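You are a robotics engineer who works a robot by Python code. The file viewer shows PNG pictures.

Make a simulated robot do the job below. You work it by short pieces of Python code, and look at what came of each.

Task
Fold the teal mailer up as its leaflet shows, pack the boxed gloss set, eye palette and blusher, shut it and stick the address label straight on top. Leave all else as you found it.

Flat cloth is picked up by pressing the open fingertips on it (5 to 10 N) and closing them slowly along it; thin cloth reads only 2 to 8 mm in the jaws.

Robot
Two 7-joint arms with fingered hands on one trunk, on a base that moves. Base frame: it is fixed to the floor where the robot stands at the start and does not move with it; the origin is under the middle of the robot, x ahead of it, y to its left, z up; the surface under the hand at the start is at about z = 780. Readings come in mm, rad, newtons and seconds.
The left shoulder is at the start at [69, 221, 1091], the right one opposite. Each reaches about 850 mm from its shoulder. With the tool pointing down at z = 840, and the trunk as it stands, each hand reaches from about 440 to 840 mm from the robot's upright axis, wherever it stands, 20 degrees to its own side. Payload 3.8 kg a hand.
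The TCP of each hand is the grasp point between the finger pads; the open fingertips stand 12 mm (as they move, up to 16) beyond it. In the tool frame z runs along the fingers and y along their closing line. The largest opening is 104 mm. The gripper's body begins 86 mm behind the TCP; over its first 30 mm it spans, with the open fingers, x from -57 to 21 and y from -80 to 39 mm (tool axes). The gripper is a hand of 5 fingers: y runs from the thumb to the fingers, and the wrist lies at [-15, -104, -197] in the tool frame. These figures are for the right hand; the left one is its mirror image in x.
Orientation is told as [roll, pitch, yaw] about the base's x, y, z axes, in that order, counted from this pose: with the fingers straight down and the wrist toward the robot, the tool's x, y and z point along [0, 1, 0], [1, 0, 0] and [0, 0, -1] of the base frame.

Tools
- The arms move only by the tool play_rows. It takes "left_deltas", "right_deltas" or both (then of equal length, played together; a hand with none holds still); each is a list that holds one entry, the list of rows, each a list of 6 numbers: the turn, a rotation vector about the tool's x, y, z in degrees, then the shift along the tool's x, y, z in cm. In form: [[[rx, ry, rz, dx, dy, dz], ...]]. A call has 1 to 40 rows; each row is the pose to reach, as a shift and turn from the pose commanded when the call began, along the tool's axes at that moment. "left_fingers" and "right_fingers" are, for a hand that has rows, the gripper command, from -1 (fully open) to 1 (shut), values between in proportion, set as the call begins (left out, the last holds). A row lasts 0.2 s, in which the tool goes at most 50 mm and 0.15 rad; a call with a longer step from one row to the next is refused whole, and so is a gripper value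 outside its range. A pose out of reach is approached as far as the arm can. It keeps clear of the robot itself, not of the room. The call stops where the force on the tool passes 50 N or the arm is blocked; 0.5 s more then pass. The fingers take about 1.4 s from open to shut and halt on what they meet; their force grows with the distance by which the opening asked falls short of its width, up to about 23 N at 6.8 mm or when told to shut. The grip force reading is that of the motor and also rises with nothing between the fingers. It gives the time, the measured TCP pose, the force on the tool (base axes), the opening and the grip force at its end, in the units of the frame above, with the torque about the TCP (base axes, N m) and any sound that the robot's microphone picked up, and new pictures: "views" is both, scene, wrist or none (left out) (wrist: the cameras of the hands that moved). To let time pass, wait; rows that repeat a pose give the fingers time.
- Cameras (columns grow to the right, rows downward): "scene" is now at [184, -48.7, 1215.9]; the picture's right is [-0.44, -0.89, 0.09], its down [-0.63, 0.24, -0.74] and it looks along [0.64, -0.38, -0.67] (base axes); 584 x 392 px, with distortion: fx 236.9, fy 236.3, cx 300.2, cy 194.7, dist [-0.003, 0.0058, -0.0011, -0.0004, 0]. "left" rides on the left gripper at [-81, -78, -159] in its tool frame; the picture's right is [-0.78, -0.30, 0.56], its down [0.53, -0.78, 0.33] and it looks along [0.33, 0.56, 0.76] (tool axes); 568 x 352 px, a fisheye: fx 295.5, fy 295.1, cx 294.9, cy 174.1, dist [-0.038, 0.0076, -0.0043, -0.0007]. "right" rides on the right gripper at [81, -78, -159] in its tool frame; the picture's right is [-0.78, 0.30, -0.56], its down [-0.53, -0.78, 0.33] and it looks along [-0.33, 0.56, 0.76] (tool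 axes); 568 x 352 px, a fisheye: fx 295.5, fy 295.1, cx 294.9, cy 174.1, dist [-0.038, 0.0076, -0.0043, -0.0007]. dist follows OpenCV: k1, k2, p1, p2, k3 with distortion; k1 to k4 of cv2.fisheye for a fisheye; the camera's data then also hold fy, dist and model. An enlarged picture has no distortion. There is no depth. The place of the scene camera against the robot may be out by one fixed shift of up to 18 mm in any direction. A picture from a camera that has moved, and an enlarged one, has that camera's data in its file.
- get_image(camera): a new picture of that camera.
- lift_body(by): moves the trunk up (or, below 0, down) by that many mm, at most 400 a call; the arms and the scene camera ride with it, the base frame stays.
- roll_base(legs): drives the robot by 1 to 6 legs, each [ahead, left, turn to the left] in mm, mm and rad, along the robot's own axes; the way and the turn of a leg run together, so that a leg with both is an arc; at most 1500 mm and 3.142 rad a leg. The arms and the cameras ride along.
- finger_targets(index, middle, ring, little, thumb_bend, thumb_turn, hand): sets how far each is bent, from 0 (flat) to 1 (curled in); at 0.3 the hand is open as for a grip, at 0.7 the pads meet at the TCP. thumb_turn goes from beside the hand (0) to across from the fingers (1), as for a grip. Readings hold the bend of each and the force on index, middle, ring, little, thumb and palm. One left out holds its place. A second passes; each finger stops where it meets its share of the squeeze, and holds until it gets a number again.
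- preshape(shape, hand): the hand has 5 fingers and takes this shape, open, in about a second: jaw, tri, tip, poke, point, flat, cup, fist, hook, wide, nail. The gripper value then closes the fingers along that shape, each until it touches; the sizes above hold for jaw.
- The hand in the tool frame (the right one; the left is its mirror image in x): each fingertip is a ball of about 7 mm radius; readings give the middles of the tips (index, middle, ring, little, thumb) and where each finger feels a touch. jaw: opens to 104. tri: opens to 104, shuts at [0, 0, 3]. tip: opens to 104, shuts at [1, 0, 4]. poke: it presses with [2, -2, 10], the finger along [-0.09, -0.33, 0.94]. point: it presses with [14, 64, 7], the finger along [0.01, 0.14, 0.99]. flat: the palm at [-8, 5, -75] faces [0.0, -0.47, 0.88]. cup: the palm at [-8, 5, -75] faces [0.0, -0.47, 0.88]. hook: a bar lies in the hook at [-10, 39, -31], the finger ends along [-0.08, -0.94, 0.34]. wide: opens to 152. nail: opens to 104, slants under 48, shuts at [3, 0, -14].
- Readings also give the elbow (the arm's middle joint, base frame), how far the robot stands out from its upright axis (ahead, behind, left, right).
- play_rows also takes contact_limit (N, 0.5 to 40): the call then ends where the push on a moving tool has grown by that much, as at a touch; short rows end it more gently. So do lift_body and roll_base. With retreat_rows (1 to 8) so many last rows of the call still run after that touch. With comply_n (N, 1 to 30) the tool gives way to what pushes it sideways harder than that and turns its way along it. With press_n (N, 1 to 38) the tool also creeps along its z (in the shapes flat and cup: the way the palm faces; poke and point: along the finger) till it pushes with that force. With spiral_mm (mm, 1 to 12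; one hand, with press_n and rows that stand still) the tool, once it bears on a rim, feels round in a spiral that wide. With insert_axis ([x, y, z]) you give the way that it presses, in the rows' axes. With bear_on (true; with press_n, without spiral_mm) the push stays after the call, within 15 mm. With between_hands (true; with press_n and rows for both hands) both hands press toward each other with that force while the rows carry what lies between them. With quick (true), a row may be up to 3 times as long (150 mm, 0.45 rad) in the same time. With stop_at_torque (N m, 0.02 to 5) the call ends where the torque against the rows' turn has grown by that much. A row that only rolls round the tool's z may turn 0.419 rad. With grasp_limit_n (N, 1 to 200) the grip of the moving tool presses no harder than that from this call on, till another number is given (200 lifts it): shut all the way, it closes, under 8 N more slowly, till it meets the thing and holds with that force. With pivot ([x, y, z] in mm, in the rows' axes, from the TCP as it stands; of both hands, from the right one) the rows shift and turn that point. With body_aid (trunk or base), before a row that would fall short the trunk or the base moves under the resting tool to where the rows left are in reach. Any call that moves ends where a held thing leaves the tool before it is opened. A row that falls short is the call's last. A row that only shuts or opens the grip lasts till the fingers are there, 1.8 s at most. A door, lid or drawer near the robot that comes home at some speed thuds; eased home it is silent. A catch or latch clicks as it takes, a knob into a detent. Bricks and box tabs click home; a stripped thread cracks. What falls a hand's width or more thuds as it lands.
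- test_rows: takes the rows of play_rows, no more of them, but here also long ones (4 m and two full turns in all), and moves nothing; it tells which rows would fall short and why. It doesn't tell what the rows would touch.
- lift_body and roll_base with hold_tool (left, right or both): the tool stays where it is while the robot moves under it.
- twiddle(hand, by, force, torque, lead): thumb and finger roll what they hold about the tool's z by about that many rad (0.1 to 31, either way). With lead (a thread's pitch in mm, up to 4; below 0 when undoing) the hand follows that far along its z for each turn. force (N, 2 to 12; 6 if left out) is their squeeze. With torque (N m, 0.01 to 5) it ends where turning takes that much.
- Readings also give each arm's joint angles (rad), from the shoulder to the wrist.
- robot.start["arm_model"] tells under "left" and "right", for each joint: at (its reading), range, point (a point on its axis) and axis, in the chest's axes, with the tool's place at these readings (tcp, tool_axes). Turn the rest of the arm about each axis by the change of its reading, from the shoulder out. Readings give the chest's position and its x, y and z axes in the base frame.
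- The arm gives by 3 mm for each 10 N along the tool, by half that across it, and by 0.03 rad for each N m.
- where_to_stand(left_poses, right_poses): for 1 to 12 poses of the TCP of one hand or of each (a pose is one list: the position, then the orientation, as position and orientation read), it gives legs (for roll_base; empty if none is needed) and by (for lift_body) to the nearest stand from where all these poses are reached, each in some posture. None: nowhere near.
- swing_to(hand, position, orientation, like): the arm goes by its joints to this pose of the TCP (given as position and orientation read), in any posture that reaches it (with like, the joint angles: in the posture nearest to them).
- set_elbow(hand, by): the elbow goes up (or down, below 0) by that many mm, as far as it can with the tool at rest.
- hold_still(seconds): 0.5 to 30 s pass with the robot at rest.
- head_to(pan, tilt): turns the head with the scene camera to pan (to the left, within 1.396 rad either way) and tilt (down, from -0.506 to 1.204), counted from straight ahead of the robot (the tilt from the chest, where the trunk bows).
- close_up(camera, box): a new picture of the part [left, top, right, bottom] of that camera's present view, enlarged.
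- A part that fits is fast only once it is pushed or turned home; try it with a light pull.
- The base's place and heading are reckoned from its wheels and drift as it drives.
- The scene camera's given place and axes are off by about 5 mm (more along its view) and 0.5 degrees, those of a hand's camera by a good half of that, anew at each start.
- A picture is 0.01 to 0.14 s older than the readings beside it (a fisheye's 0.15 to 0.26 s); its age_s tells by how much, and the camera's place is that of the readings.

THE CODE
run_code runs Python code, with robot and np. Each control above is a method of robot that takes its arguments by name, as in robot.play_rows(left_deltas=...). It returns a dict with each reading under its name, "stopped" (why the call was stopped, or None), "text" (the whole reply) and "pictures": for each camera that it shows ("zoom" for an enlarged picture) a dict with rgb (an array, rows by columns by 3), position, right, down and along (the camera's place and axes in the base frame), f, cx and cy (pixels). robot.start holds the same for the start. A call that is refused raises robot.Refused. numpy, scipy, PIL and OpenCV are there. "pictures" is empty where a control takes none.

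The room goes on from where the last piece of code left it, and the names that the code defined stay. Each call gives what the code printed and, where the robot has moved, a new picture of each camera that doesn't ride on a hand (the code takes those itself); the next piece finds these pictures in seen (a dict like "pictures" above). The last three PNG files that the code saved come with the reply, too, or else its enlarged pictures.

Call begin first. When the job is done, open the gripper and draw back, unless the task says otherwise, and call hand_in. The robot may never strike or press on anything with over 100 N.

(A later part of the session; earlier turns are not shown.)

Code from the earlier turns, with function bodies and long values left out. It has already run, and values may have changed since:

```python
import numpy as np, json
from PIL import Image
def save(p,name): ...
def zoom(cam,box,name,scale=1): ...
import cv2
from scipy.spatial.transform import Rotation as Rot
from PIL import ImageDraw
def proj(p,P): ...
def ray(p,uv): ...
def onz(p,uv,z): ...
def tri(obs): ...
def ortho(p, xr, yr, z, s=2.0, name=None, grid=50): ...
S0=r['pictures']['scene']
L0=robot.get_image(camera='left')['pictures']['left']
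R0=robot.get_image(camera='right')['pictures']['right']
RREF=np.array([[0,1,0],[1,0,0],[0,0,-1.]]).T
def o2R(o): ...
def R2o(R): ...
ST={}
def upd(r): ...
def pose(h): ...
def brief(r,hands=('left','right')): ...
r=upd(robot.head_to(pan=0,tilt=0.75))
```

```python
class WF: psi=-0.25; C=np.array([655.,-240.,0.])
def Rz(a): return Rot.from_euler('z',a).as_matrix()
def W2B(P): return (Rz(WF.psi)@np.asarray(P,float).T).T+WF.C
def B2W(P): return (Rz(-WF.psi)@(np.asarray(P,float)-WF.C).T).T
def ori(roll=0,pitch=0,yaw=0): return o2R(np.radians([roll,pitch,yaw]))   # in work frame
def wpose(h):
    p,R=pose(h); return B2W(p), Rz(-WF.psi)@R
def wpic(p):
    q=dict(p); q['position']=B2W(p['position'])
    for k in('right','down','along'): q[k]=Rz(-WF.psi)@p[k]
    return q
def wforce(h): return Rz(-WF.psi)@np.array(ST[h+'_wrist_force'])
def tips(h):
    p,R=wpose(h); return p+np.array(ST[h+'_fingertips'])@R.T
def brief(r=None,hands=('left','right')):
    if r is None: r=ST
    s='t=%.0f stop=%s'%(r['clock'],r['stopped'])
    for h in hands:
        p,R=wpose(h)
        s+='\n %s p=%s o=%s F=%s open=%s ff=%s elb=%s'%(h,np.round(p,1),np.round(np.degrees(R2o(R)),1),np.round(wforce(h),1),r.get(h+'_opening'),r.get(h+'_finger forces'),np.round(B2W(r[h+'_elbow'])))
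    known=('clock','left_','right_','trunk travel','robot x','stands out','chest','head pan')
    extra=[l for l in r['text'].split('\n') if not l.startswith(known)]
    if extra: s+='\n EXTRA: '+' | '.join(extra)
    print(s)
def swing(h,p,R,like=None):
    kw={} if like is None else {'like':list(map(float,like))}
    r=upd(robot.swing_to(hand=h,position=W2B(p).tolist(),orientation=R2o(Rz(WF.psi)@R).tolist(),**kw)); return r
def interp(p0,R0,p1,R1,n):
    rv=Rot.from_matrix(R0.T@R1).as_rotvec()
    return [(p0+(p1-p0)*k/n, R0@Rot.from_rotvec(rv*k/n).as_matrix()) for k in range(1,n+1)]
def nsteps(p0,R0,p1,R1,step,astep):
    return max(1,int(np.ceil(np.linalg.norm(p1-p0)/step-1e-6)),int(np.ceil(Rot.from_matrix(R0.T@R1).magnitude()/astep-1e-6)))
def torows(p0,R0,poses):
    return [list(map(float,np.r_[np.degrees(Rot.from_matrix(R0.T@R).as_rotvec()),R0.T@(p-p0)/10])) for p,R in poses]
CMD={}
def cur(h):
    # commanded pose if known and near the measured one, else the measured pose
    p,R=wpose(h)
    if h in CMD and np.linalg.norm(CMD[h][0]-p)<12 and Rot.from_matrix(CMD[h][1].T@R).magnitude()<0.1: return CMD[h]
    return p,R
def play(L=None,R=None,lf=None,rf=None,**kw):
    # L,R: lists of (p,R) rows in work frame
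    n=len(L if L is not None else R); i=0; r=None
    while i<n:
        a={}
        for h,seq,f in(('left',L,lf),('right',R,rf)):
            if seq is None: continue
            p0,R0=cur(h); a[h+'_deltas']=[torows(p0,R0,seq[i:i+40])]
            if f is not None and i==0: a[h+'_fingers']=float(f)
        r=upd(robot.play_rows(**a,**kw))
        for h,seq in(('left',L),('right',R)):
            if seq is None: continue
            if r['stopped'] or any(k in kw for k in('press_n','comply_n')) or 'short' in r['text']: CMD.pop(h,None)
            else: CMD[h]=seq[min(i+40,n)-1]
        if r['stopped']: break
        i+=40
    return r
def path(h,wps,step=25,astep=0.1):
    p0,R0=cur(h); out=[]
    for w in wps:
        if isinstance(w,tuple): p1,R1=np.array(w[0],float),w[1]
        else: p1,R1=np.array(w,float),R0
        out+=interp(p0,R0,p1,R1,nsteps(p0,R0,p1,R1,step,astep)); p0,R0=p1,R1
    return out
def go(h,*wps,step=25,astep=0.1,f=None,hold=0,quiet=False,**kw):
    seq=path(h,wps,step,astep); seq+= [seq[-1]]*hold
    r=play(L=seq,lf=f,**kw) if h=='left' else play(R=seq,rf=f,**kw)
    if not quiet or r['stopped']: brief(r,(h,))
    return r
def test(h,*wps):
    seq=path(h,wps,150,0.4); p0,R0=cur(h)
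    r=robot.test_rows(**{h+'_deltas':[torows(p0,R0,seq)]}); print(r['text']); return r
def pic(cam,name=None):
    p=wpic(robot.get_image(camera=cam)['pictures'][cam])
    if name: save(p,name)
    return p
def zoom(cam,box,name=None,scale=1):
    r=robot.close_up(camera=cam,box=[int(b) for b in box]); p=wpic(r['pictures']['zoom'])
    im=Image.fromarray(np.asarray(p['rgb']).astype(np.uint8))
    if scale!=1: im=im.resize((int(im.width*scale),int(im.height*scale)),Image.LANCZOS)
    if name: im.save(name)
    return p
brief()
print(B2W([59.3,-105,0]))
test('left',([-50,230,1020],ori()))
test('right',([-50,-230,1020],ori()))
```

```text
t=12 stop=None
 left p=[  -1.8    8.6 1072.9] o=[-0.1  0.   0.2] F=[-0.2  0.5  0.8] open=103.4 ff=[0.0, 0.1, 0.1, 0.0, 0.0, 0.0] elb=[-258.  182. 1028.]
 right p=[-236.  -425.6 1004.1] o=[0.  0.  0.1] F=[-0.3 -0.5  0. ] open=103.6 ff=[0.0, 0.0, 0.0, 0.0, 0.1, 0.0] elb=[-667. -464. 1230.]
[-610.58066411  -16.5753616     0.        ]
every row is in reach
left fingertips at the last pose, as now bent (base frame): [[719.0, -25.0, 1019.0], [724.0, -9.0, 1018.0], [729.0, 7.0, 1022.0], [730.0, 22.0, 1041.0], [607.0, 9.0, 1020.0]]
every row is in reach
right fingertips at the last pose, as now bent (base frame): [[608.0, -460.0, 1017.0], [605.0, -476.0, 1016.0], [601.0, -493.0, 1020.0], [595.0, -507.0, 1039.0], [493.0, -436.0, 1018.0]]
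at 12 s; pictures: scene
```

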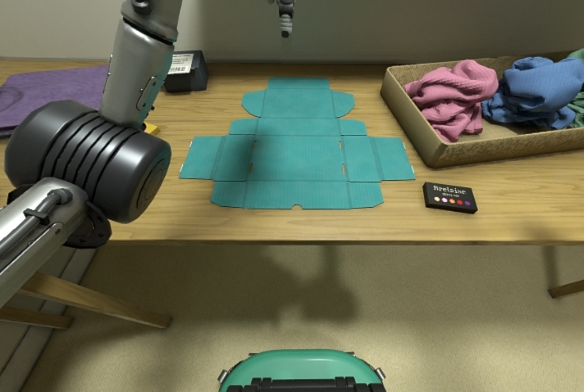

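```python
go('left',([-30,200,1000],ori()))
r=upd(robot.set_elbow(hand='left',by=150)); brief(r)
go('right',([-30,-200,1000],ori()))
print(ST['left_joint angles'],ST['right_joint angles'])
L1=pic('left'); R1=pic('right')
ortho(L1,(-250,420),(-330,330),780,1.5,'a.png',50)
ortho(R1,(-250,420),(-330,330),780,1.5,'b.png',50)
Image.fromarray(np.hstack([L1['rgb'],R1['rgb']]).astype(np.uint8)).save('c.png')
```

```text
t=14 stop=None
 left p=[ -29.6  199.6 1000.4] o=[0.  0.  0.1] F=[-0.8 -0.1  0.8] open=103.4 ff=[0.0, 0.0, 0.0, 0.0, 0.0, 0.0] elb=[-321.  350.  967.]
 EXTRA: left joints allow a turn about the tool's z of: [2.094, -2.269]
t=16 stop=None
 left p=[ -29.5  200.6 1001.5] o=[0.  0.1 0.1] F=[0.1 0.3 0.1] open=103.4 ff=[0.0, 0.0, 0.0, 0.0, 0.0, 0.1] elb=[-365.  435. 1115.]
 right p=[-235.3 -425.2 1003.4] o=[-0.1  0.1  0.2] F=[-0.7  0.7 -0.6] open=103.6 ff=[0.0, 0.0, 0.0, 0.1, 0.0, 0.1] elb=[-668. -466. 1231.]
t=19 stop=None
 right p=[ -30.  -199.9 1000.2] o=[-0.1  0.2 -0. ] F=[-0.  -0.3  0.2] open=103.5 ff=[0.0, 0.0, 0.1, 0.0, 0.1, 0.0] elb=[-389. -414. 1272.]
 EXTRA: right joints allow a turn about the tool's z of: [1.047, -1.92]
[1.899, 1.009, -1.408, 1.838, 1.227, -1.372, 0.841] [-0.417, 2.442, 0.7, 1.84, 1.648, -0.869, 1.009]
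at 19 s; pictures: scene, a.png, b.png, c.png
```

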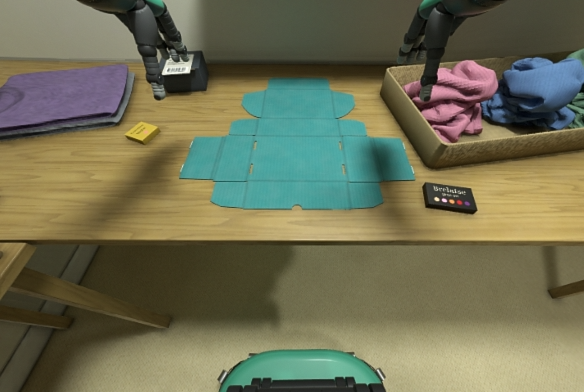

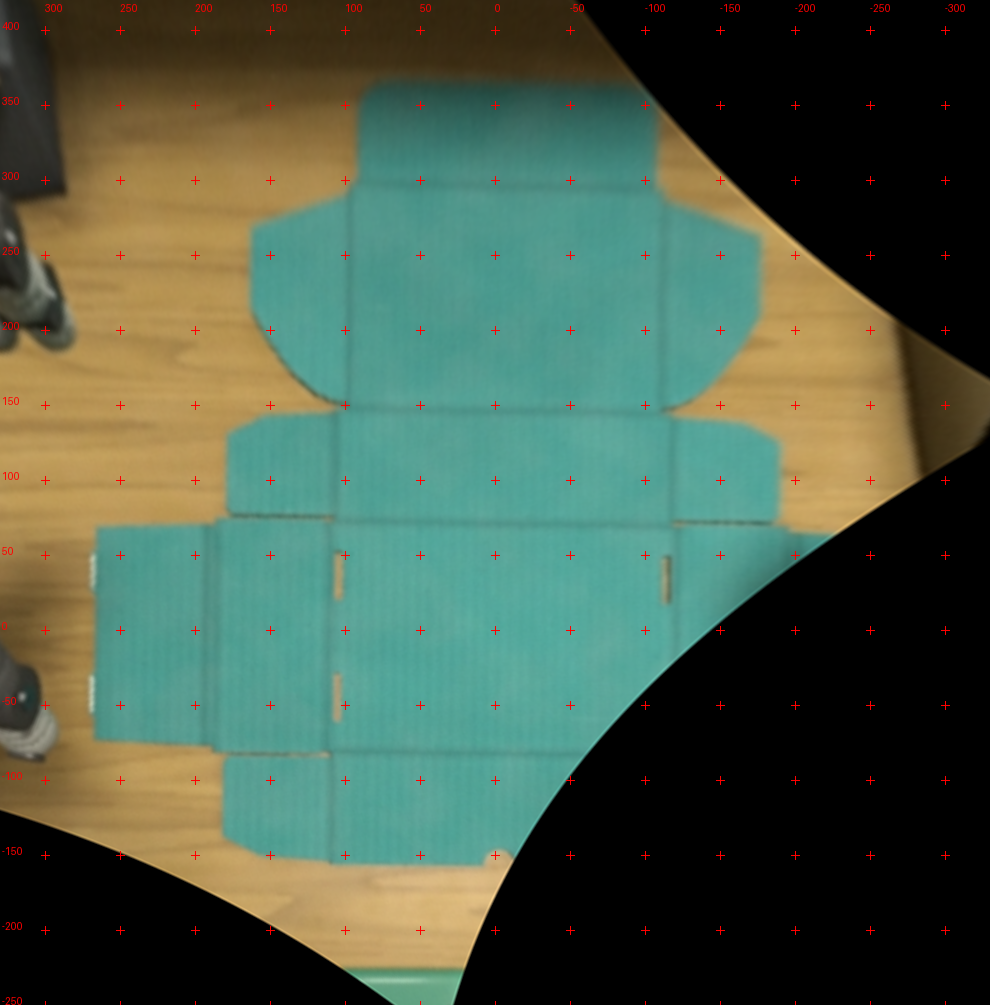

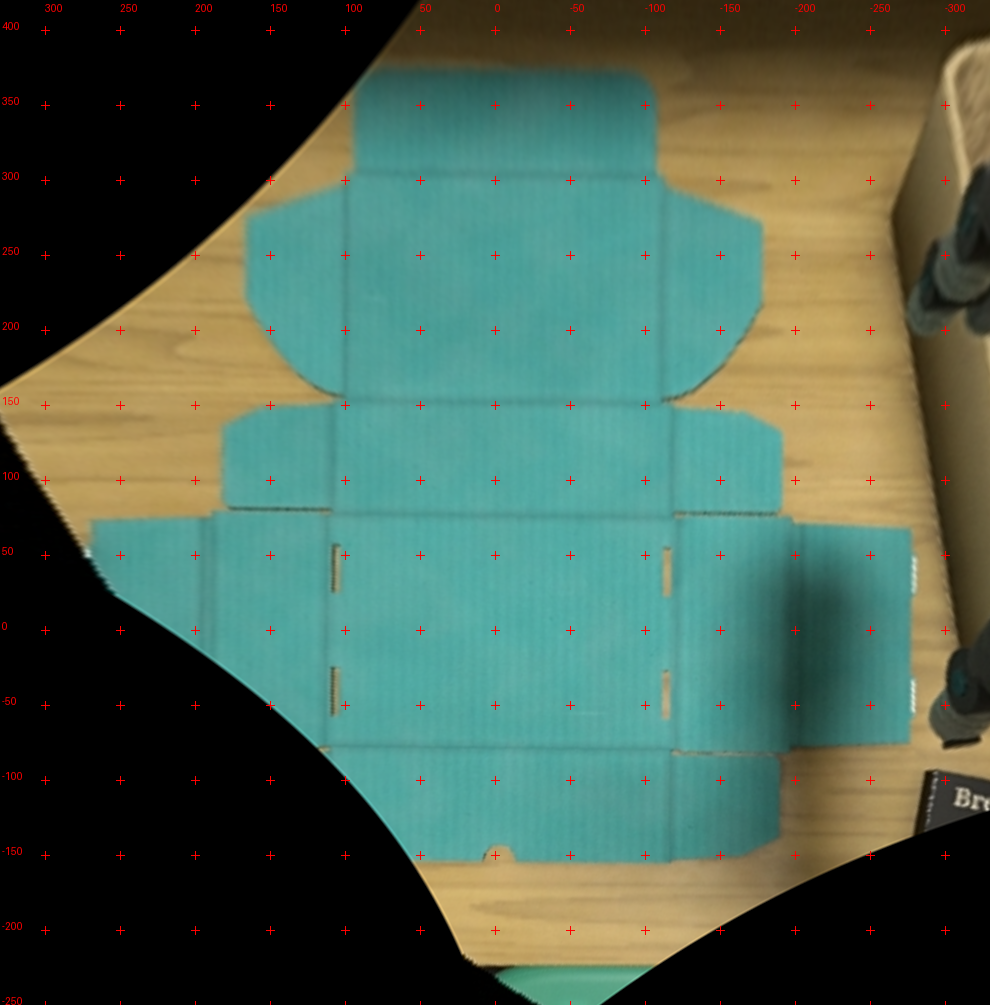

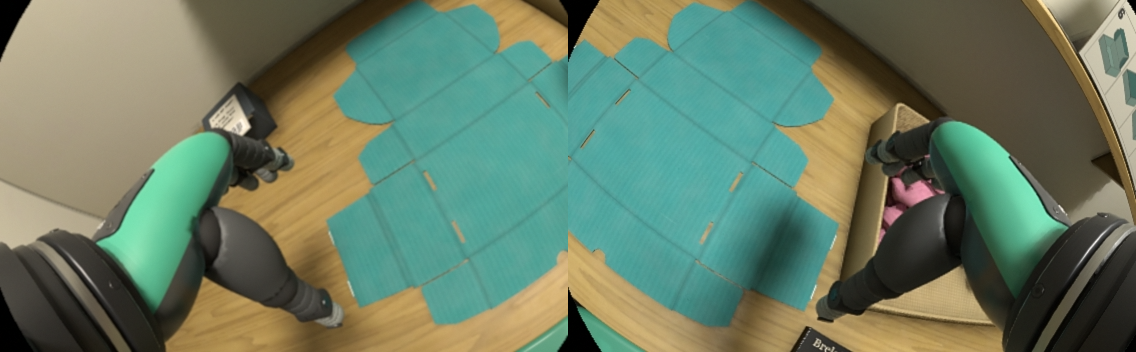

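```python
zoom('left',[320,200,440,320],'a.png',1.5)
zoom('scene',[170,120,290,220],'b.png',2)
for sh in ['nail','tip','tri','poke','point','flat','hook','wide','jaw']:
    r=upd(robot.preshape(shape=sh,hand='right')); print(sh,r['right_bend'],r['right_fingertips'],r['right_opening'])
```

```text
nail [0.31, 0.92, 0.93, 0.93, 0.3, 0.97] [[1.4, 57.6, 2.6], [-9.4, -3.0, -45.2], [-25.5, -6.8, -52.4], [-36.8, -9.5, -57.5], [0.4, -58.3, 1.7]] 103.2
tip [0.3, 0.93, 0.95, 0.96, 0.3, 0.97] [[0.5, 57.3, 1.9], [-10.1, -3.9, -46.6], [-25.6, -6.9, -54.0], [-36.8, -8.2, -61.6], [-0.6, -59.2, 2.8]] 104.1
tri [0.31, 0.35, 0.95, 0.96, 0.3, 0.97] [[9.0, 59.3, 3.1], [-9.1, 52.2, 4.4], [-25.6, -6.9, -54.0], [-36.3, -8.4, -60.9], [-0.6, -59.2, 2.8]] 98.1
poke [0.69, 0.9, 0.91, 0.93, 1.0, 0.94] [[2.0, 3.2, 3.9], [-9.2, -4.0, -42.2], [-25.2, -6.7, -48.9], [-37.4, -8.9, -57.0], [11.5, 0.8, -38.5]] 0.0
point [0.28, 0.98, 0.96, 0.96, 1.0, 0.57] [[13.3, 60.7, 1.8], [-9.9, -7.1, -55.7], [-25.1, -11.2, -56.2], [-37.1, -10.2, -61.1], [19.3, 31.8, -26.9]] 0.0
flat [0.03, 0.05, 0.08, 0.14, 0.33, 0.18] [[11.1, 91.2, -18.2], [-10.5, 99.1, -12.5], [-31.7, 88.7, -13.9], [-56.0, 67.0, -27.7], [41.8, 55.4, -46.9]] 0.0
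hook [0.56, 0.5, 0.56, 0.61, 0.74, 0.14] [[7.6, 34.4, -15.0], [-10.8, 39.3, -9.3], [-28.8, 32.6, -13.5], [-48.2, 25.7, -29.5], [47.7, 49.9, -43.5]] 40.4
wide [0.15, 0.17, 0.16, 0.07, 0.01, 0.8] [[6.0, 81.8, -14.4], [-10.2, 80.4, -13.1], [-27.4, 80.1, -15.1], [-45.8, 73.0, -32.5], [5.9, -78.1, -10.6]] 127.4
jaw [0.28, 0.29, 0.27, 0.24, 0.26, 0.98] [[5.7, 62.0, 2.1], [-10.7, 59.8, 3.2], [-27.0, 64.7, -1.8], [-44.0, 62.7, -23.4], [2.3, -61.1, 0.9]] 101.7
at 29 s; pictures: scene, a.png, b.png
```

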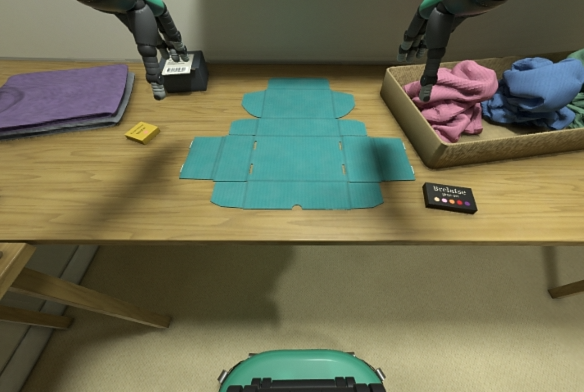

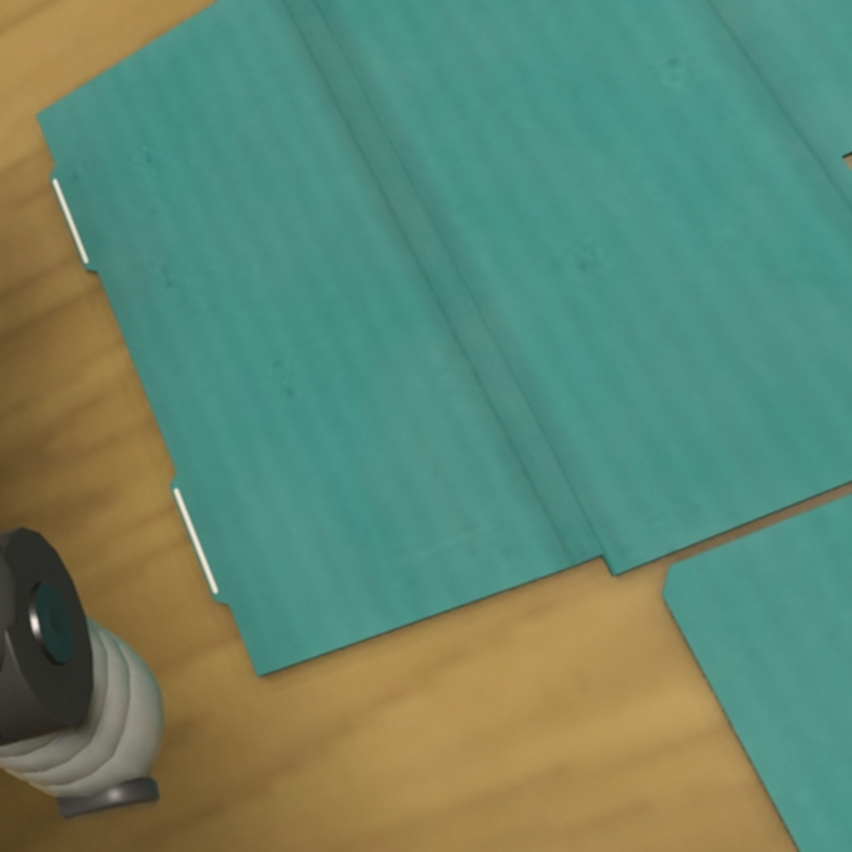

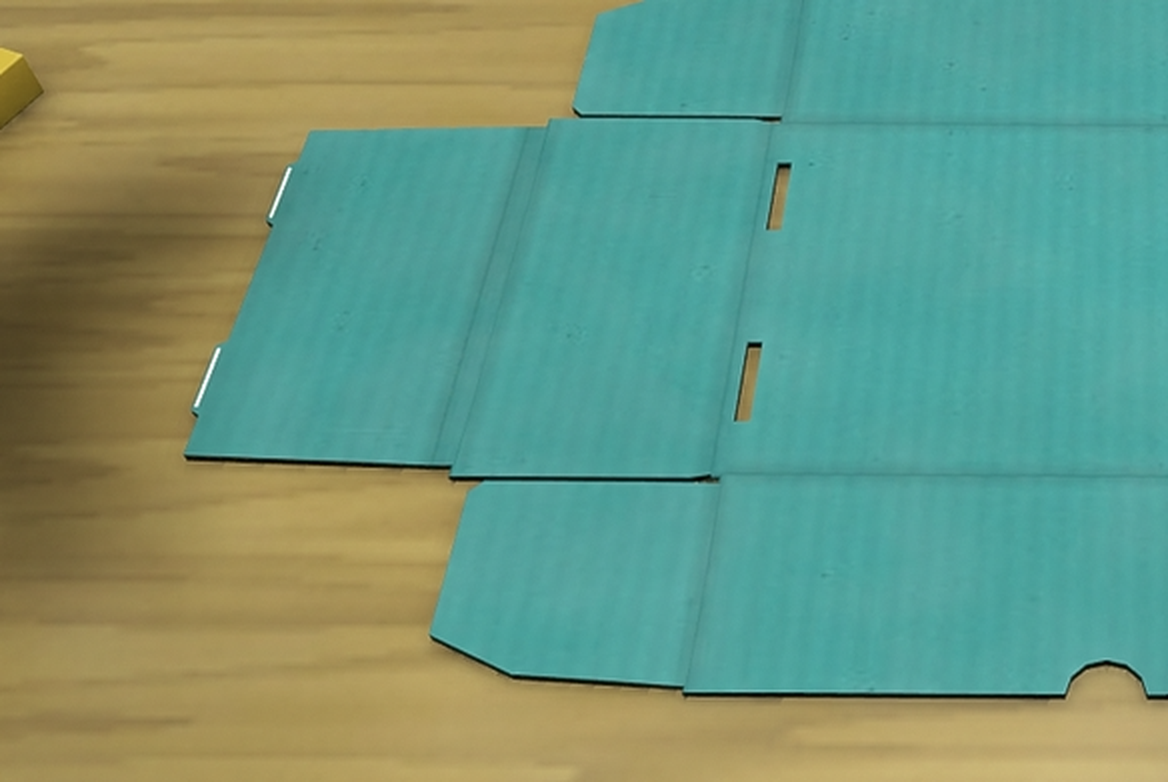

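```python
def fing(h,f,n=1,**kw):
    c=cur(h); 
    return play(L=[c]*n,lf=f,**kw) if h=='left' else play(R=[c]*n,rf=f,**kw)
r=upd(robot.preshape(shape='nail',hand='right'))
go('right',([-100,-20,930],ori(0,0,60)))
for f in [-1,-0.5,-0.2,0,0.2,0.4,0.6,0.8,1,0.3]:
    r=fing('right',f,3); print(f,r['right_opening'],r['right_bend'],r['right_fingertips'][0],r['right_fingertips'][4])
S=pic('scene'); 
def zoomat(cam,P,half,name=None,scale=1.5,p=None):
    if p is None: p=pic(cam)
    uv=proj(p,np.array(P,float)); H,W=p['rgb'].shape[:2]
    hx=half; hy=half*0.75
    x0=np.clip(uv[0]-hx,0,W-2*hx); y0=np.clip(uv[1]-hy,0,H-2*hy)
    return zoom(cam,[x0,y0,x0+2*hx,y0+2*hy],name,scale)
zoomat('scene',wpose('right')[0]+[0,0,30],60,'a.png',2)
```

```text
t=32 stop=None
 right p=[-99.2 -21.8 932.1] o=[-0.1 -0.2 59.9] F=[-0.4 -0.4 -0.3] open=97.4 ff=[0.1, 0.0, 0.1, 0.1, 0.0, 0.0] elb=[-315. -389. 1199.]
 EXTRA: right joints allow a turn about the tool's z of: [0.698, -0.524]
-1 97.4 [0.31, 0.93, 0.95, 0.96, 0.3, 0.97] [-0.3, 58.9, 1.5] [0.0, -59.1, 2.1]
-0.5 78.1 [0.4, 0.93, 0.95, 0.96, 0.4, 0.99] [0.4, 45.7, 4.2] [-0.3, -46.7, 3.4]
-0.2 62.2 [0.49, 0.93, 0.95, 0.96, 0.38, 1.0] [-0.3, 38.1, -4.4] [0.1, -39.0, -3.7]
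0 52.1 [0.57, 0.93, 0.95, 0.96, 0.38, 1.0] [-0.5, 31.8, -11.2] [0.1, -33.7, -11.7]
0.2 43.3 [0.64, 0.93, 0.95, 0.96, 0.41, 1.0] [0.9, 27.5, -13.7] [1.6, -29.2, -15.4]
0.4 30.8 [0.7, 0.93, 0.95, 0.96, 0.5, 1.0] [2.4, 23.7, -13.5] [1.4, -23.2, -15.3]
0.6 20.6 [0.72, 0.93, 0.95, 0.96, 0.5, 1.0] [2.9, 17.6, -13.3] [2.7, -17.5, -14.7]
0.8 10.2 [0.74, 0.93, 0.95, 0.96, 0.5, 1.0] [3.2, 12.6, -12.9] [2.7, -13.2, -14.5]
1 0.0 [0.76, 0.96, 0.98, 0.99, 0.5, 1.0] [5.7, 4.1, -13.1] [2.1, -6.7, -15.1]
0.3 36.6 [0.67, 0.93, 0.95, 0.96, 0.46, 1.0] [1.7, 24.9, -13.9] [1.0, -26.0, -14.6]
at 46 s; pictures: scene, a.png
```

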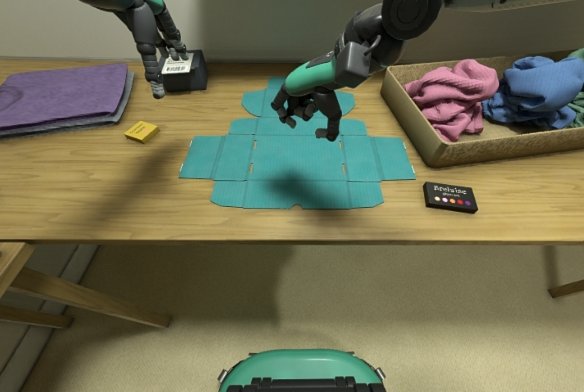

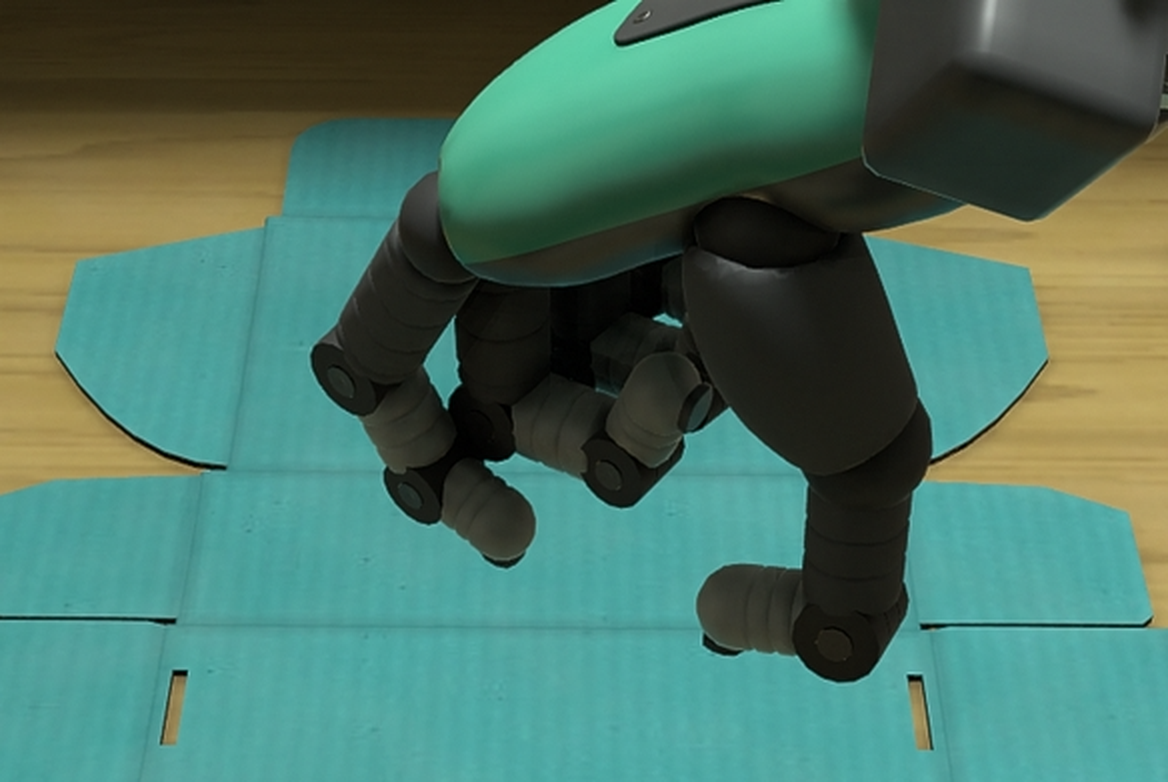

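```python
go('right',([-150,-20,1120],ori(0,0,88)))
r=upd(robot.head_to(pan=0,tilt=0.2))
fing('right',0.15,3)
S=pic('scene'); print(S['position'], ST['right_fingertips'])
z=zoomat('scene',wpose('right')[0]+[0,0,25],50,'a.png',2,p=S)
print(proj(z,tips('right')[[0,4]])*2)
```

```text
t=48 stop=None
 right p=[-150.   -21.  1120.4] o=[ 0.1 -0.1 87.8] F=[0.3 0.5 0.1] open=36.6 ff=[0.0, 0.0, 0.0, 0.0, 0.0, 0.0] elb=[-326. -382. 1230.]
 EXTRA: right joints allow a turn about the tool's z of: [1.222, 0.0]
[-402.66530637  -18.80561199 1249.7       ] [[1.1, 29.0, -13.8], [-7.6, -4.2, -47.1], [-24.9, -7.3, -56.3], [-36.9, -7.9, -62.0], [1.0, -29.3, -15.2]]
[[329.56463175 487.56564333]
 [849.07984948 486.11055717]]
at 50 s; pictures: scene, a.png
```

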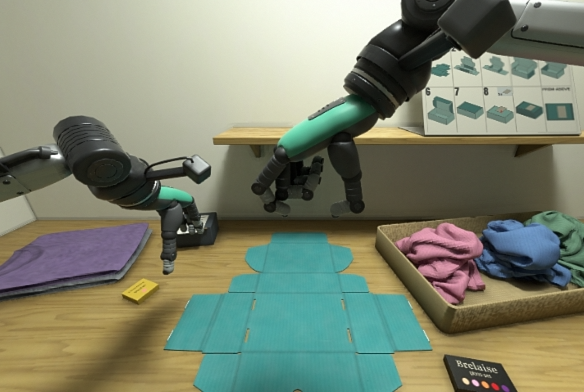

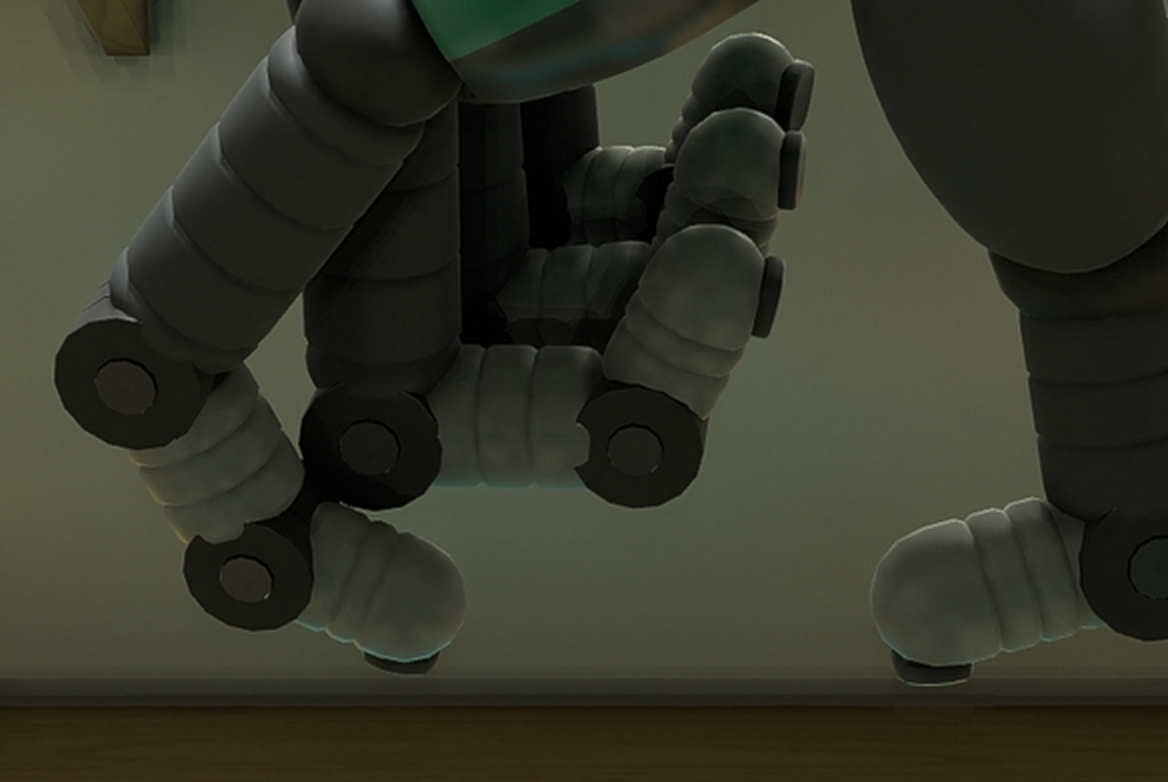

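```python
r=upd(robot.head_to(pan=0,tilt=0.75))
go('right',([-130,-200,950],ori(0,0,20)))
r=upd(robot.preshape(shape='poke',hand='left'))
RL=ori(0,0,-60)
go('left',([-190,80,850],RL),([-190,80,805],RL))
print(ST['left_fingertips'][0],tips('left')[0])
r=go('left',[-190,80,780],step=2,contact_limit=2)
print(tips('left')[0])
r=upd(robot.hold_still(seconds=0.5)); brief(r,('left',)); print(tips('left')[0])
go('left',[-190,80,810],[-30,60,810],[-30,60,800])
r=go('left',[-30,60,780],step=2,contact_limit=2)
r=upd(robot.hold_still(seconds=0.5)); brief(r,('left',)); print(tips('left')[0])
```

```text
t=54 stop=None
 right p=[-128.8 -200.2  950.7] o=[ 0.2  0.  19.6] F=[ 0.1 -0.5 -0.2] open=44.2 ff=[0.1, 0.0, 0.1, 0.1, 0.0, 0.0] elb=[-433. -503. 1171.]
 EXTRA: right joints allow a turn about the tool's z of: [1.92, -2.793]
t=59 stop=None
 left p=[-189.6   80.   806.1] o=[  0.1   0.3 -60.3] F=[-0.6  0.7 -0.8] open=0.3 ff=[0.0, 0.0, 0.0, 0.0, 0.1, 0.0] elb=[-401.  453. 1051.]
 EXTRA: left joints allow a turn about the tool's z of: [3.316, -2.443]
[-2.7, 0.0, 3.2] [-191.93022799   78.6638831   802.89464647]
t=62 stop=stopped in row 10 (left hand): the force on the tool changed by as much as was asked; the commanded pose now lies on the row's line, as far along as the tool got
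 left p=[-188.5   80.7  790.5] o=[  0.1   0.3 -60.2] F=[ 0.3  0.2 -1. ] open=0.3 ff=[0.1, 0.1, 0.0, 0.0, 0.0, 0.0] elb=[-399.  453. 1045.]
 EXTRA: left joints allow a turn about the tool's z of: [3.316, -2.443] | stopped in row 10 (left hand): the force on the tool changed by as much as was asked; the commanded pose now lies on the row's line, as far along as the tool got
[-192.63755449   80.62656701  788.4028305 ]
t=62 stop=None
 left p=[-188.5   80.6  791. ] o=[  0.1   0.3 -60.3] F=[-0.4 -0.4  0.5] open=0.3 ff=[0.6, 0.1, 0.0, 0.0, 0.0, 0.1] elb=[-399.  453. 1045.]
[-190.41815595   80.5273426   788.00114353]
t=64 stop=None
 left p=[-29.7  61.3 799.6] o=[  0.1   0.3 -60.3] F=[ 0.7  0.7 -0.6] open=0.3 ff=[0.1, 0.1, 0.0, 0.1, 0.0, 0.0] elb=[-317.  375. 1033.]
 EXTRA: left joints allow a turn about the tool's z of: [1.396, -3.316]
t=66 stop=stopped in row 5 (left hand): the force on the tool changed by as much as was asked; the commanded pose now lies on the row's line, as far along as the tool got
 left p=[-30.1  59.6 795.2] o=[  0.1   0.2 -60.3] F=[-0.2  0.3  1. ] open=0.3 ff=[1.1, 0.0, 0.1, 0.0, 0.1, 0.0] elb=[-314.  374. 1032.]
 EXTRA: left joints allow a turn about the tool's z of: [1.396, -3.316] | stopped in row 5 (left hand): the force on the tool changed by as much as was asked; the commanded pose now lies on the row's line, as far along as the tool got
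t=66 stop=None
 left p=[-30.1  59.6 795.2] o=[  0.1   0.2 -60.3] F=[ 0.5 -0.7  1.7] open=0.3 ff=[1.2, 0.0, 0.0, 0.0, 0.0, 0.0] elb=[-314.  374. 1032.]
[-32.12902254  59.37884204 791.39862472]
at 66 s; pictures: scene
```

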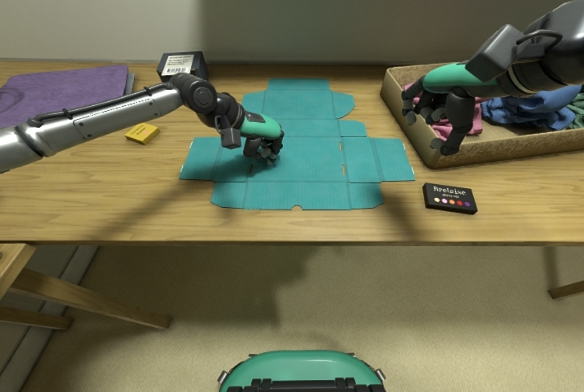

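```python
def press(h,N,n=5,**kw):
    c=cur(h); kw=dict(press_n=N,insert_axis=list(map(float,c[1].T@np.array([0,0,-1.]))),**kw)
    r=play(L=[c]*n,**kw) if h=='left' else play(R=[c]*n,**kw)
    brief(r,(h,)); return r
try:
    press('left',7,bear_on=True)
except Exception as e: print(e)
print(tips('left')[0])
fing('right',0.3,3)
r=upd(robot.finger_targets(index=0.93,hand='right')); print(r['right_fingertips'],r['right_bend'])
def at(h,k,P,R):
    return (np.array(P,float)-R@np.array(ST[h+'_fingertips'][k]),R)
RR=ori(0,0,10)
go('right',at('right',4,[-175,-60,850],RR),at('right',4,[-175,-60,802],RR))
r=go('right',at('right',4,[-175,-60,780],RR),step=2,contact_limit=2)
r=upd(robot.hold_still(seconds=0.5)); brief(r); print(tips('right')[4])
zoomat('right',tips('right')[4],60,'a.png',1.5)
zoomat('scene',tips('right')[4],50,'b.png',1.5)
```

```text
t=68 stop=None
 left p=[-31.   61.  793.7] o=[  0.1   0.  -60.2] F=[0.4 0.2 6.4] open=0.3 ff=[5.9, 0.0, 0.0, 0.0, 0.0, 0.0] elb=[-315.  376. 1032.]
 EXTRA: left joints allow a turn about the tool's z of: [1.396, -3.316]
[-33.00649203  60.7895186  789.8981019 ]
[[6.3, -1.8, -30.5], [-8.5, -2.8, -47.1], [-25.3, -7.4, -54.9], [-36.2, -7.4, -62.4], [2.3, -26.2, -15.5]] [0.84, 0.93, 0.95, 0.96, 0.47, 1.0]
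t=73 stop=None
 right p=[-148.3  -57.1  788.1] o=[-0.1  0.   9.9] F=[-0.4  0.2  0.1] open=18.1 ff=[0.1, 0.0, 0.0, 0.1, 0.0, 0.0] elb=[-290. -379. 1136.]
 EXTRA: right joints allow a turn about the tool's z of: [0.0, -0.698]
t=76 stop=None
 right p=[-147.6  -60.7  773.6] o=[-0.1  0.   9.8] F=[-1.  -0.5  0.4] open=18.1 ff=[0.0, 0.1, 0.1, 0.0, 0.4, 0.0] elb=[-289. -379. 1127.]
 EXTRA: right hand out of reach, approached as far as the arm can: row 9 (row 9: joint 1, 2 at its end (1 is at the shoulder); short by 3.0 mm and 0.0 rad) | right joints allow a turn about the tool's z of: [0.0, -0.698]
t=76 stop=None
 left p=[-29.8  59.7 791. ] o=[  0.1   0.  -60.2] F=[ 2.1 -1.4  7.3] open=0.3 ff=[6.9, 0.0, 0.0, 0.0, 0.0, 0.1] elb=[-316.  376. 1030.]
 right p=[-147.7  -60.7  773.6] o=[-0.1  0.   9.9] F=[-0.1 -0.2  0.2] open=17.8 ff=[0.0, 0.0, 0.0, 0.1, 0.1, 0.1] elb=[-289. -379. 1127.]
[-173.88030695  -62.90892603  789.095369  ]
at 76 s; pictures: scene, a.png, b.png
```

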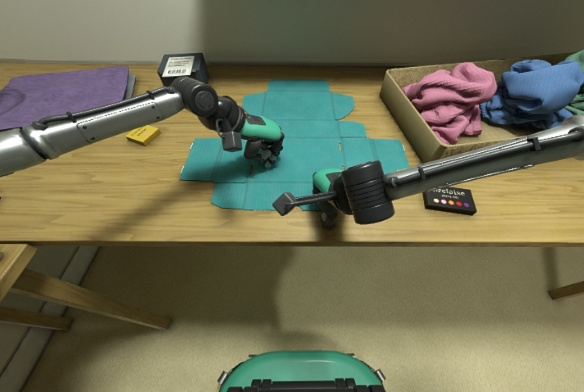

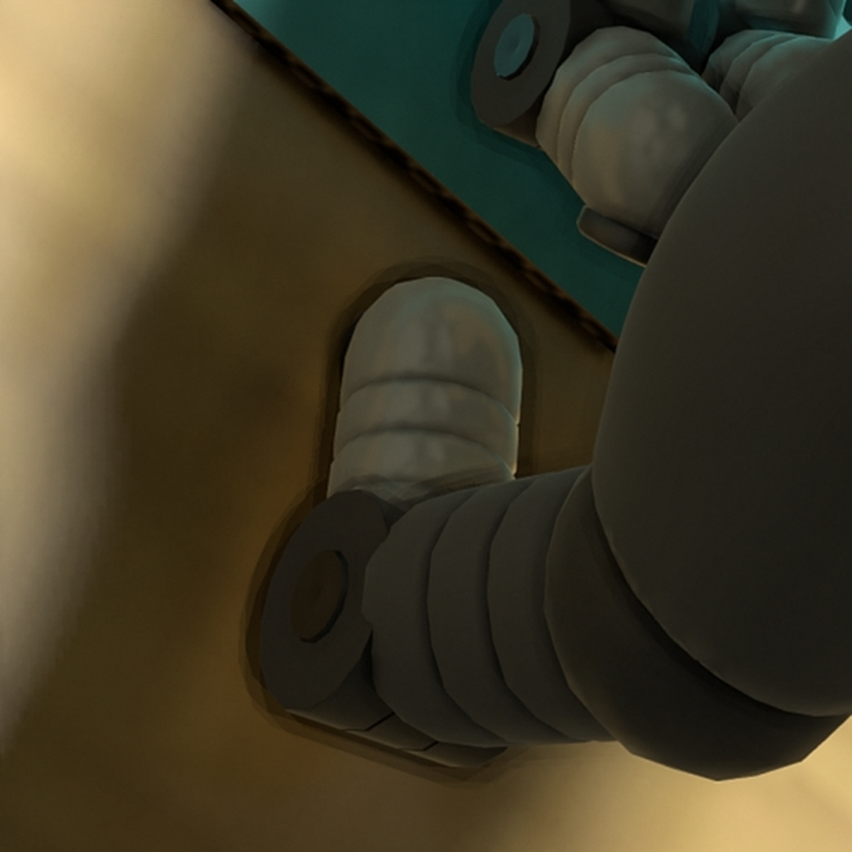

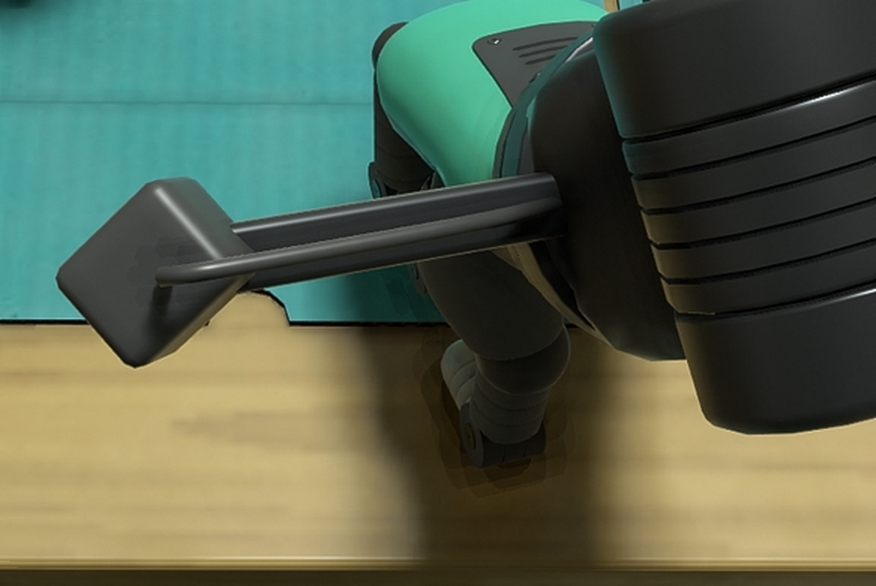

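```python
CMD.clear()
go('right',wpose('right')[0]+[0,0,60],([-130,-220,980],ori(0,0,20)))
go('left',wpose('left')[0]+[0,0,60],([-60,200,950],ori(0,0,-40)))
AM=robot.start['arm_model']
def chest():
    return B2W(ST['chest position']), Rz(-WF.psi)@np.array(ST['chest axes']).T
def fk(h,q,ch=None,full=False):
    m=AM[h]; R=np.eye(3); t=np.zeros(3); pts=[]; axs=[]
    for i in range(7):
        a=np.array(m['axis'][i]); a=a/np.linalg.norm(a); p=np.array(m['point'][i])
        pts.append(R@p+t); axs.append(R@a)
        Ri=Rot.from_rotvec(a*(q[i]-m['at'][i])).as_matrix()
        t=R@(p-Ri@p)+t; R=R@Ri
    cp,cR=chest() if ch is None else ch
    P=cp+cR@(R@np.array(m['tcp'])+t); RR=cR@R@np.array(m['tool_axes']).T
    if full: return P,RR,cp+np.array(pts)@cR.T,np.array(axs)@cR.T
    return P,RR
for h in('left','right'):
    P,R,pts,axs=fk(h,ST[h+'_joint angles'],full=True); print(h,ST[h+'_joint angles'],P,np.degrees(R2o(R)),wpose(h)[0]); print(np.round(pts))
print(fk('right',ST['left_joint angles'])[0],np.degrees(R2o(fk('right',ST['left_joint angles'])[1])))
print(chest())
```

```text
t=79 stop=None
 right p=[-130.5 -220.3  978. ] o=[ 0.6 -0.5 19.8] F=[0.4 0.  0.1] open=17.8 ff=[0.0, 0.0, 0.0, 0.1, 0.1, 0.0] elb=[-450. -512. 1159.]
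 EXTRA: right joints allow a turn about the tool's z of: [2.094, -2.793]
t=81 stop=None
 left p=[-61.7 199.3 946. ] o=[ -0.3  -0.1 -40. ] F=[ 0.3 -1.2  0.6] open=0.3 ff=[0.0, 0.1, 0.0, 0.1, 0.1, 0.0] elb=[-400.  461. 1088.]
 EXTRA: left joints allow a turn about the tool's z of: [2.618, -3.316]
left [1.737, 1.164, -1.361, 1.847, 1.614, -1.091, -0.017] [-61.15203068 197.90621757 948.39920458] [ -0.18943038  -0.12028875 -40.00881875] [-61.73256554 199.32360711 946.        ]
[[-543.  132. 1090.]
 [-543.  201. 1090.]
 [-508.  282. 1088.]
 [-401.  458. 1090.]
 [-302.  416. 1108.]
 [-131.  277. 1145.]
 [-106.  256. 1101.]]
right [-0.618, 1.88, 1.058, 2.215, 1.491, -1.059, 0.651] [-130.09267761 -219.69413727  979.70529318] [ 0.52779459 -0.32516459 19.87219411] [-130.27968792 -219.76362964  977.6       ]
[[-542. -172. 1090.]
 [-542. -241. 1090.]
 [-523. -324. 1108.]
 [-449. -511. 1156.]
 [-362. -446. 1168.]
 [-224. -271. 1176.]
 [-192. -260. 1132.]]
[ -60.73151036 -236.31604802  948.411595  ] [ 0.16600031 -0.09312605 40.16496023]
(array([-581.45946258,  -19.8731823 , 1098.        ]), array([[ 9.77885326e-01, -1.33457033e-03,  2.08993480e-01],
       [ 1.27225268e-03,  9.99956033e-01,  4.18834911e-04],
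       [-2.09000000e-01, -1.00000000e-04,  9.77900000e-01]]))
at 81 s; pictures: scene
```

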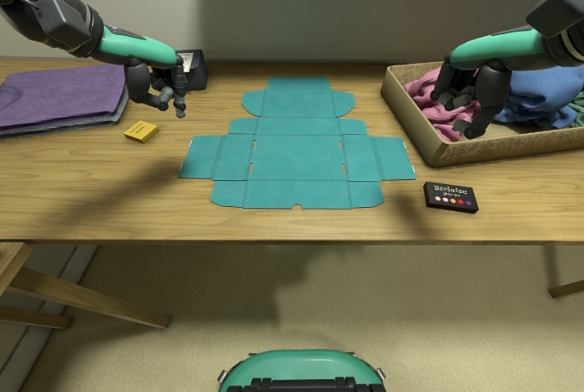

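```python
QL=list(ST['left_joint angles'])
go('right',([-100,-220,1040],ori(0,0,30)))
r=swing('right',[-60,-230,1020],ori(0,0,40),like=QL); CMD.clear(); brief(r); print(ST['right_joint angles'])
```

```text
t=82 stop=None
 right p=[-101.3 -220.7 1038.9] o=[ 0.5 -0.1 29.9] F=[ 0.3  0.2 -0.6] open=17.8 ff=[0.0, 0.1, 0.0, 0.0, 0.0, 0.0] elb=[-432. -494. 1179.]
 EXTRA: right joints allow a turn about the tool's z of: [1.92, -2.094]
t=87 stop=None
 left p=[-61.5 198.9 946.3] o=[ -0.2   0.2 -40. ] F=[-0.4  0.6 -0.2] open=0.3 ff=[0.0, 0.0, 0.1, 0.0, 0.1, 0.0] elb=[-398.  462. 1086.]
 right p=[ -60.2 -229.8 1020.7] o=[ 0.2 -0.1 39.9] F=[0.4 1.4 1.8] open=17.8 ff=[0.0, 0.0, 0.0, 0.0, 0.0, 0.0] elb=[-413. -472. 1204.]
[-0.361, 2.155, 0.799, 1.782, 2.131, -0.929, -0.122]
at 87 s; pictures: scene
```

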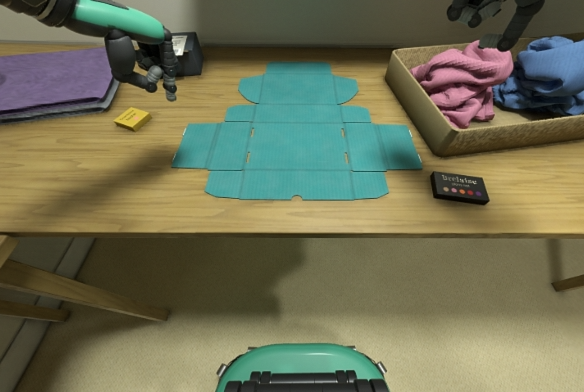

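```python
from scipy.optimize import least_squares
LIM=np.array(AM['left']['range'])
def ik(h,p,R,q0,ch=None,w=0.5,fix=None):
    ch=chest() if ch is None else ch
    q0=np.clip(np.array(q0,float),LIM[:,0]+1e-3,LIM[:,1]-1e-3)
    def res(q):
        P,RR=fk(h,q,ch)
        e=np.r_[P-p,200*Rot.from_matrix(RR@R.T).as_rotvec(),w*(q-q0)]
        if fix is not None: e=np.r_[e,100*(q[fix[0]]-fix[1])]
        return e
    s=least_squares(res,q0,bounds=(LIM[:,0],LIM[:,1]))
    return s.x,np.linalg.norm(s.fun[:6])
print(chest(),ST['trunk travel left (down, up)'])
p,R=wpose('right'); q=np.array(ST['right_joint angles'])
for q1 in np.arange(-0.3,2.4,0.25):
    q,e=ik('right',p,R,q,fix=(0,q1)); print(np.round(q,2),round(e,1),np.round(fk('right',q,full=True)[2][3]))
```

```text
(array([-573.77617337,  -18.84019299, 1075.8       ]), array([[ 9.71554374e-01, -1.45620196e-03,  2.36982834e-01],
       [ 1.41023964e-03,  1.00002818e+00,  3.41095255e-04],
       [-2.37000000e-01,  0.00000000e+00,  9.71500000e-01]])) [-175.0, 281.0]
[-0.3   2.19  0.71  1.78  2.19 -0.89 -0.16] 0.0 [-420. -466. 1214.]
[-0.05  2.53  0.26  1.78  2.78 -0.68 -0.54] 0.0 [-438. -402. 1291.]
[ 0.02  2.57  0.19  1.84  2.86 -0.63 -0.59] 10.0 [-452. -394. 1302.]
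[ 0.07  2.57  0.16  1.89  2.86 -0.58 -0.59] 20.3 [-465. -395. 1306.]
[ 0.13  2.57  0.13  1.95  2.86 -0.54 -0.59] 30.5 [-478. -396. 1309.]
[ 0.18  2.57  0.09  2.    2.86 -0.51 -0.59] 40.7 [-491. -396. 1311.]
[ 0.24  2.56  0.06  2.05  2.86 -0.47 -0.59] 51.1 [-504. -399. 1311.]
[ 0.3   2.54  0.02  2.1   2.86 -0.45 -0.6 ] 62.3 [-519. -404. 1309.]
[ 1.7   1.05 -0.99  1.78  1.6  -1.41  0.03] 0.0 [-366. -480. 1064.]
[ 1.95  1.1  -1.31  1.78  1.71 -1.29  0.02] 0.0 [-380. -487. 1096.]
[ 2.2   1.11 -1.61  1.78  1.81 -1.19  0.  ] 0.0 [-390. -489. 1125.]
at 87 s; pictures: none, as the robot has not moved
```

```python
qa=np.array(ST['right_joint angles']); qb=np.array([1.95,1.1,-1.31,1.78,1.71,-1.29,0.02])
for s in np.linspace(0,1,9):
    q=qa+(qb-qa)*s; P,R,pts,_=fk('right',q,full=True); print(np.round(q,2),np.round(P),np.round(np.degrees(R2o(R))),np.round(pts[3]))
```

```text
[-0.36  2.15  0.8   1.78  2.13 -0.93 -0.12] [ -60. -230. 1020.] [ 0. -0. 40.] [-417. -472. 1202.]
[-0.07  2.02  0.54  1.78  2.08 -0.97 -0.1 ] [ -67. -323. 1040.] [-1. -2. 29.] [-467. -496. 1193.]
[ 0.22  1.89  0.27  1.78  2.03 -1.02 -0.09] [ -84. -387. 1041.] [ 2. -4. 21.] [-504. -514. 1165.]
[ 0.51  1.76  0.01  1.78  1.97 -1.06 -0.07] [ -96. -416. 1026.] [ 6. -6. 17.] [-520. -527. 1127.]
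[ 0.79  1.63 -0.26  1.78  1.92 -1.11 -0.05] [ -97. -411. 1006.] [11. -6. 17.] [-515. -532. 1089.]
[ 1.08  1.5  -0.52  1.78  1.87 -1.15 -0.03] [ -86. -377.  994.] [14. -7. 20.] [-490. -530. 1062.]
[ 1.37  1.36 -0.78  1.78  1.82 -1.2  -0.02] [ -74. -326.  993.] [13. -6. 27.] [-453. -521. 1052.]
[ 1.66  1.23 -1.05  1.78  1.76 -1.24  0.  ] [ -64. -273. 1003.] [ 9. -4. 34.] [-412. -507. 1063.]
[ 1.95  1.1  -1.31  1.78  1.71 -1.29  0.02] [ -60. -230. 1019.] [ 0.  0. 40.] [-379. -487. 1096.]
at 87 s; pictures: none, as the robot has not moved
```

```python
for s in (0.35,0.7,1.0):
    q=qa+(qb-qa)*s; P,R=fk('right',q)
    r=swing('right',P,R,like=q); CMD.clear(); print(np.round(q,2),ST['right_joint angles'])
brief(r)
```

```text
[ 0.45  1.79  0.06  1.78  1.98 -1.06 -0.07] [0.445, 1.752, 0.093, 1.784, 1.951, -1.084, -0.061]
[ 1.26  1.42 -0.68  1.78  1.84 -1.18 -0.02] [1.14, 1.396, -0.557, 1.782, 1.812, -1.194, -0.019]
[ 1.95  1.1  -1.31  1.78  1.71 -1.29  0.02] [1.899, 1.096, -1.234, 1.782, 1.691, -1.321, 0.026]
t=93 stop=None
 left p=[-61.1 198.9 946.6] o=[ -0.2   0.1 -40. ] F=[-0.4  0.7 -0.5] open=0.3 ff=[0.0, 0.1, 0.0, 0.0, 0.0, 0.0] elb=[-400.  463. 1088.]
 right p=[ -62.1 -229.9 1023.7] o=[ 0.1  0.  39.8] F=[0.2 1.1 0.1] open=17.8 ff=[0.0, 0.0, 0.0, 0.0, 0.1, 0.0] elb=[-378. -486. 1089.]
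at 93 s; pictures: scene
```

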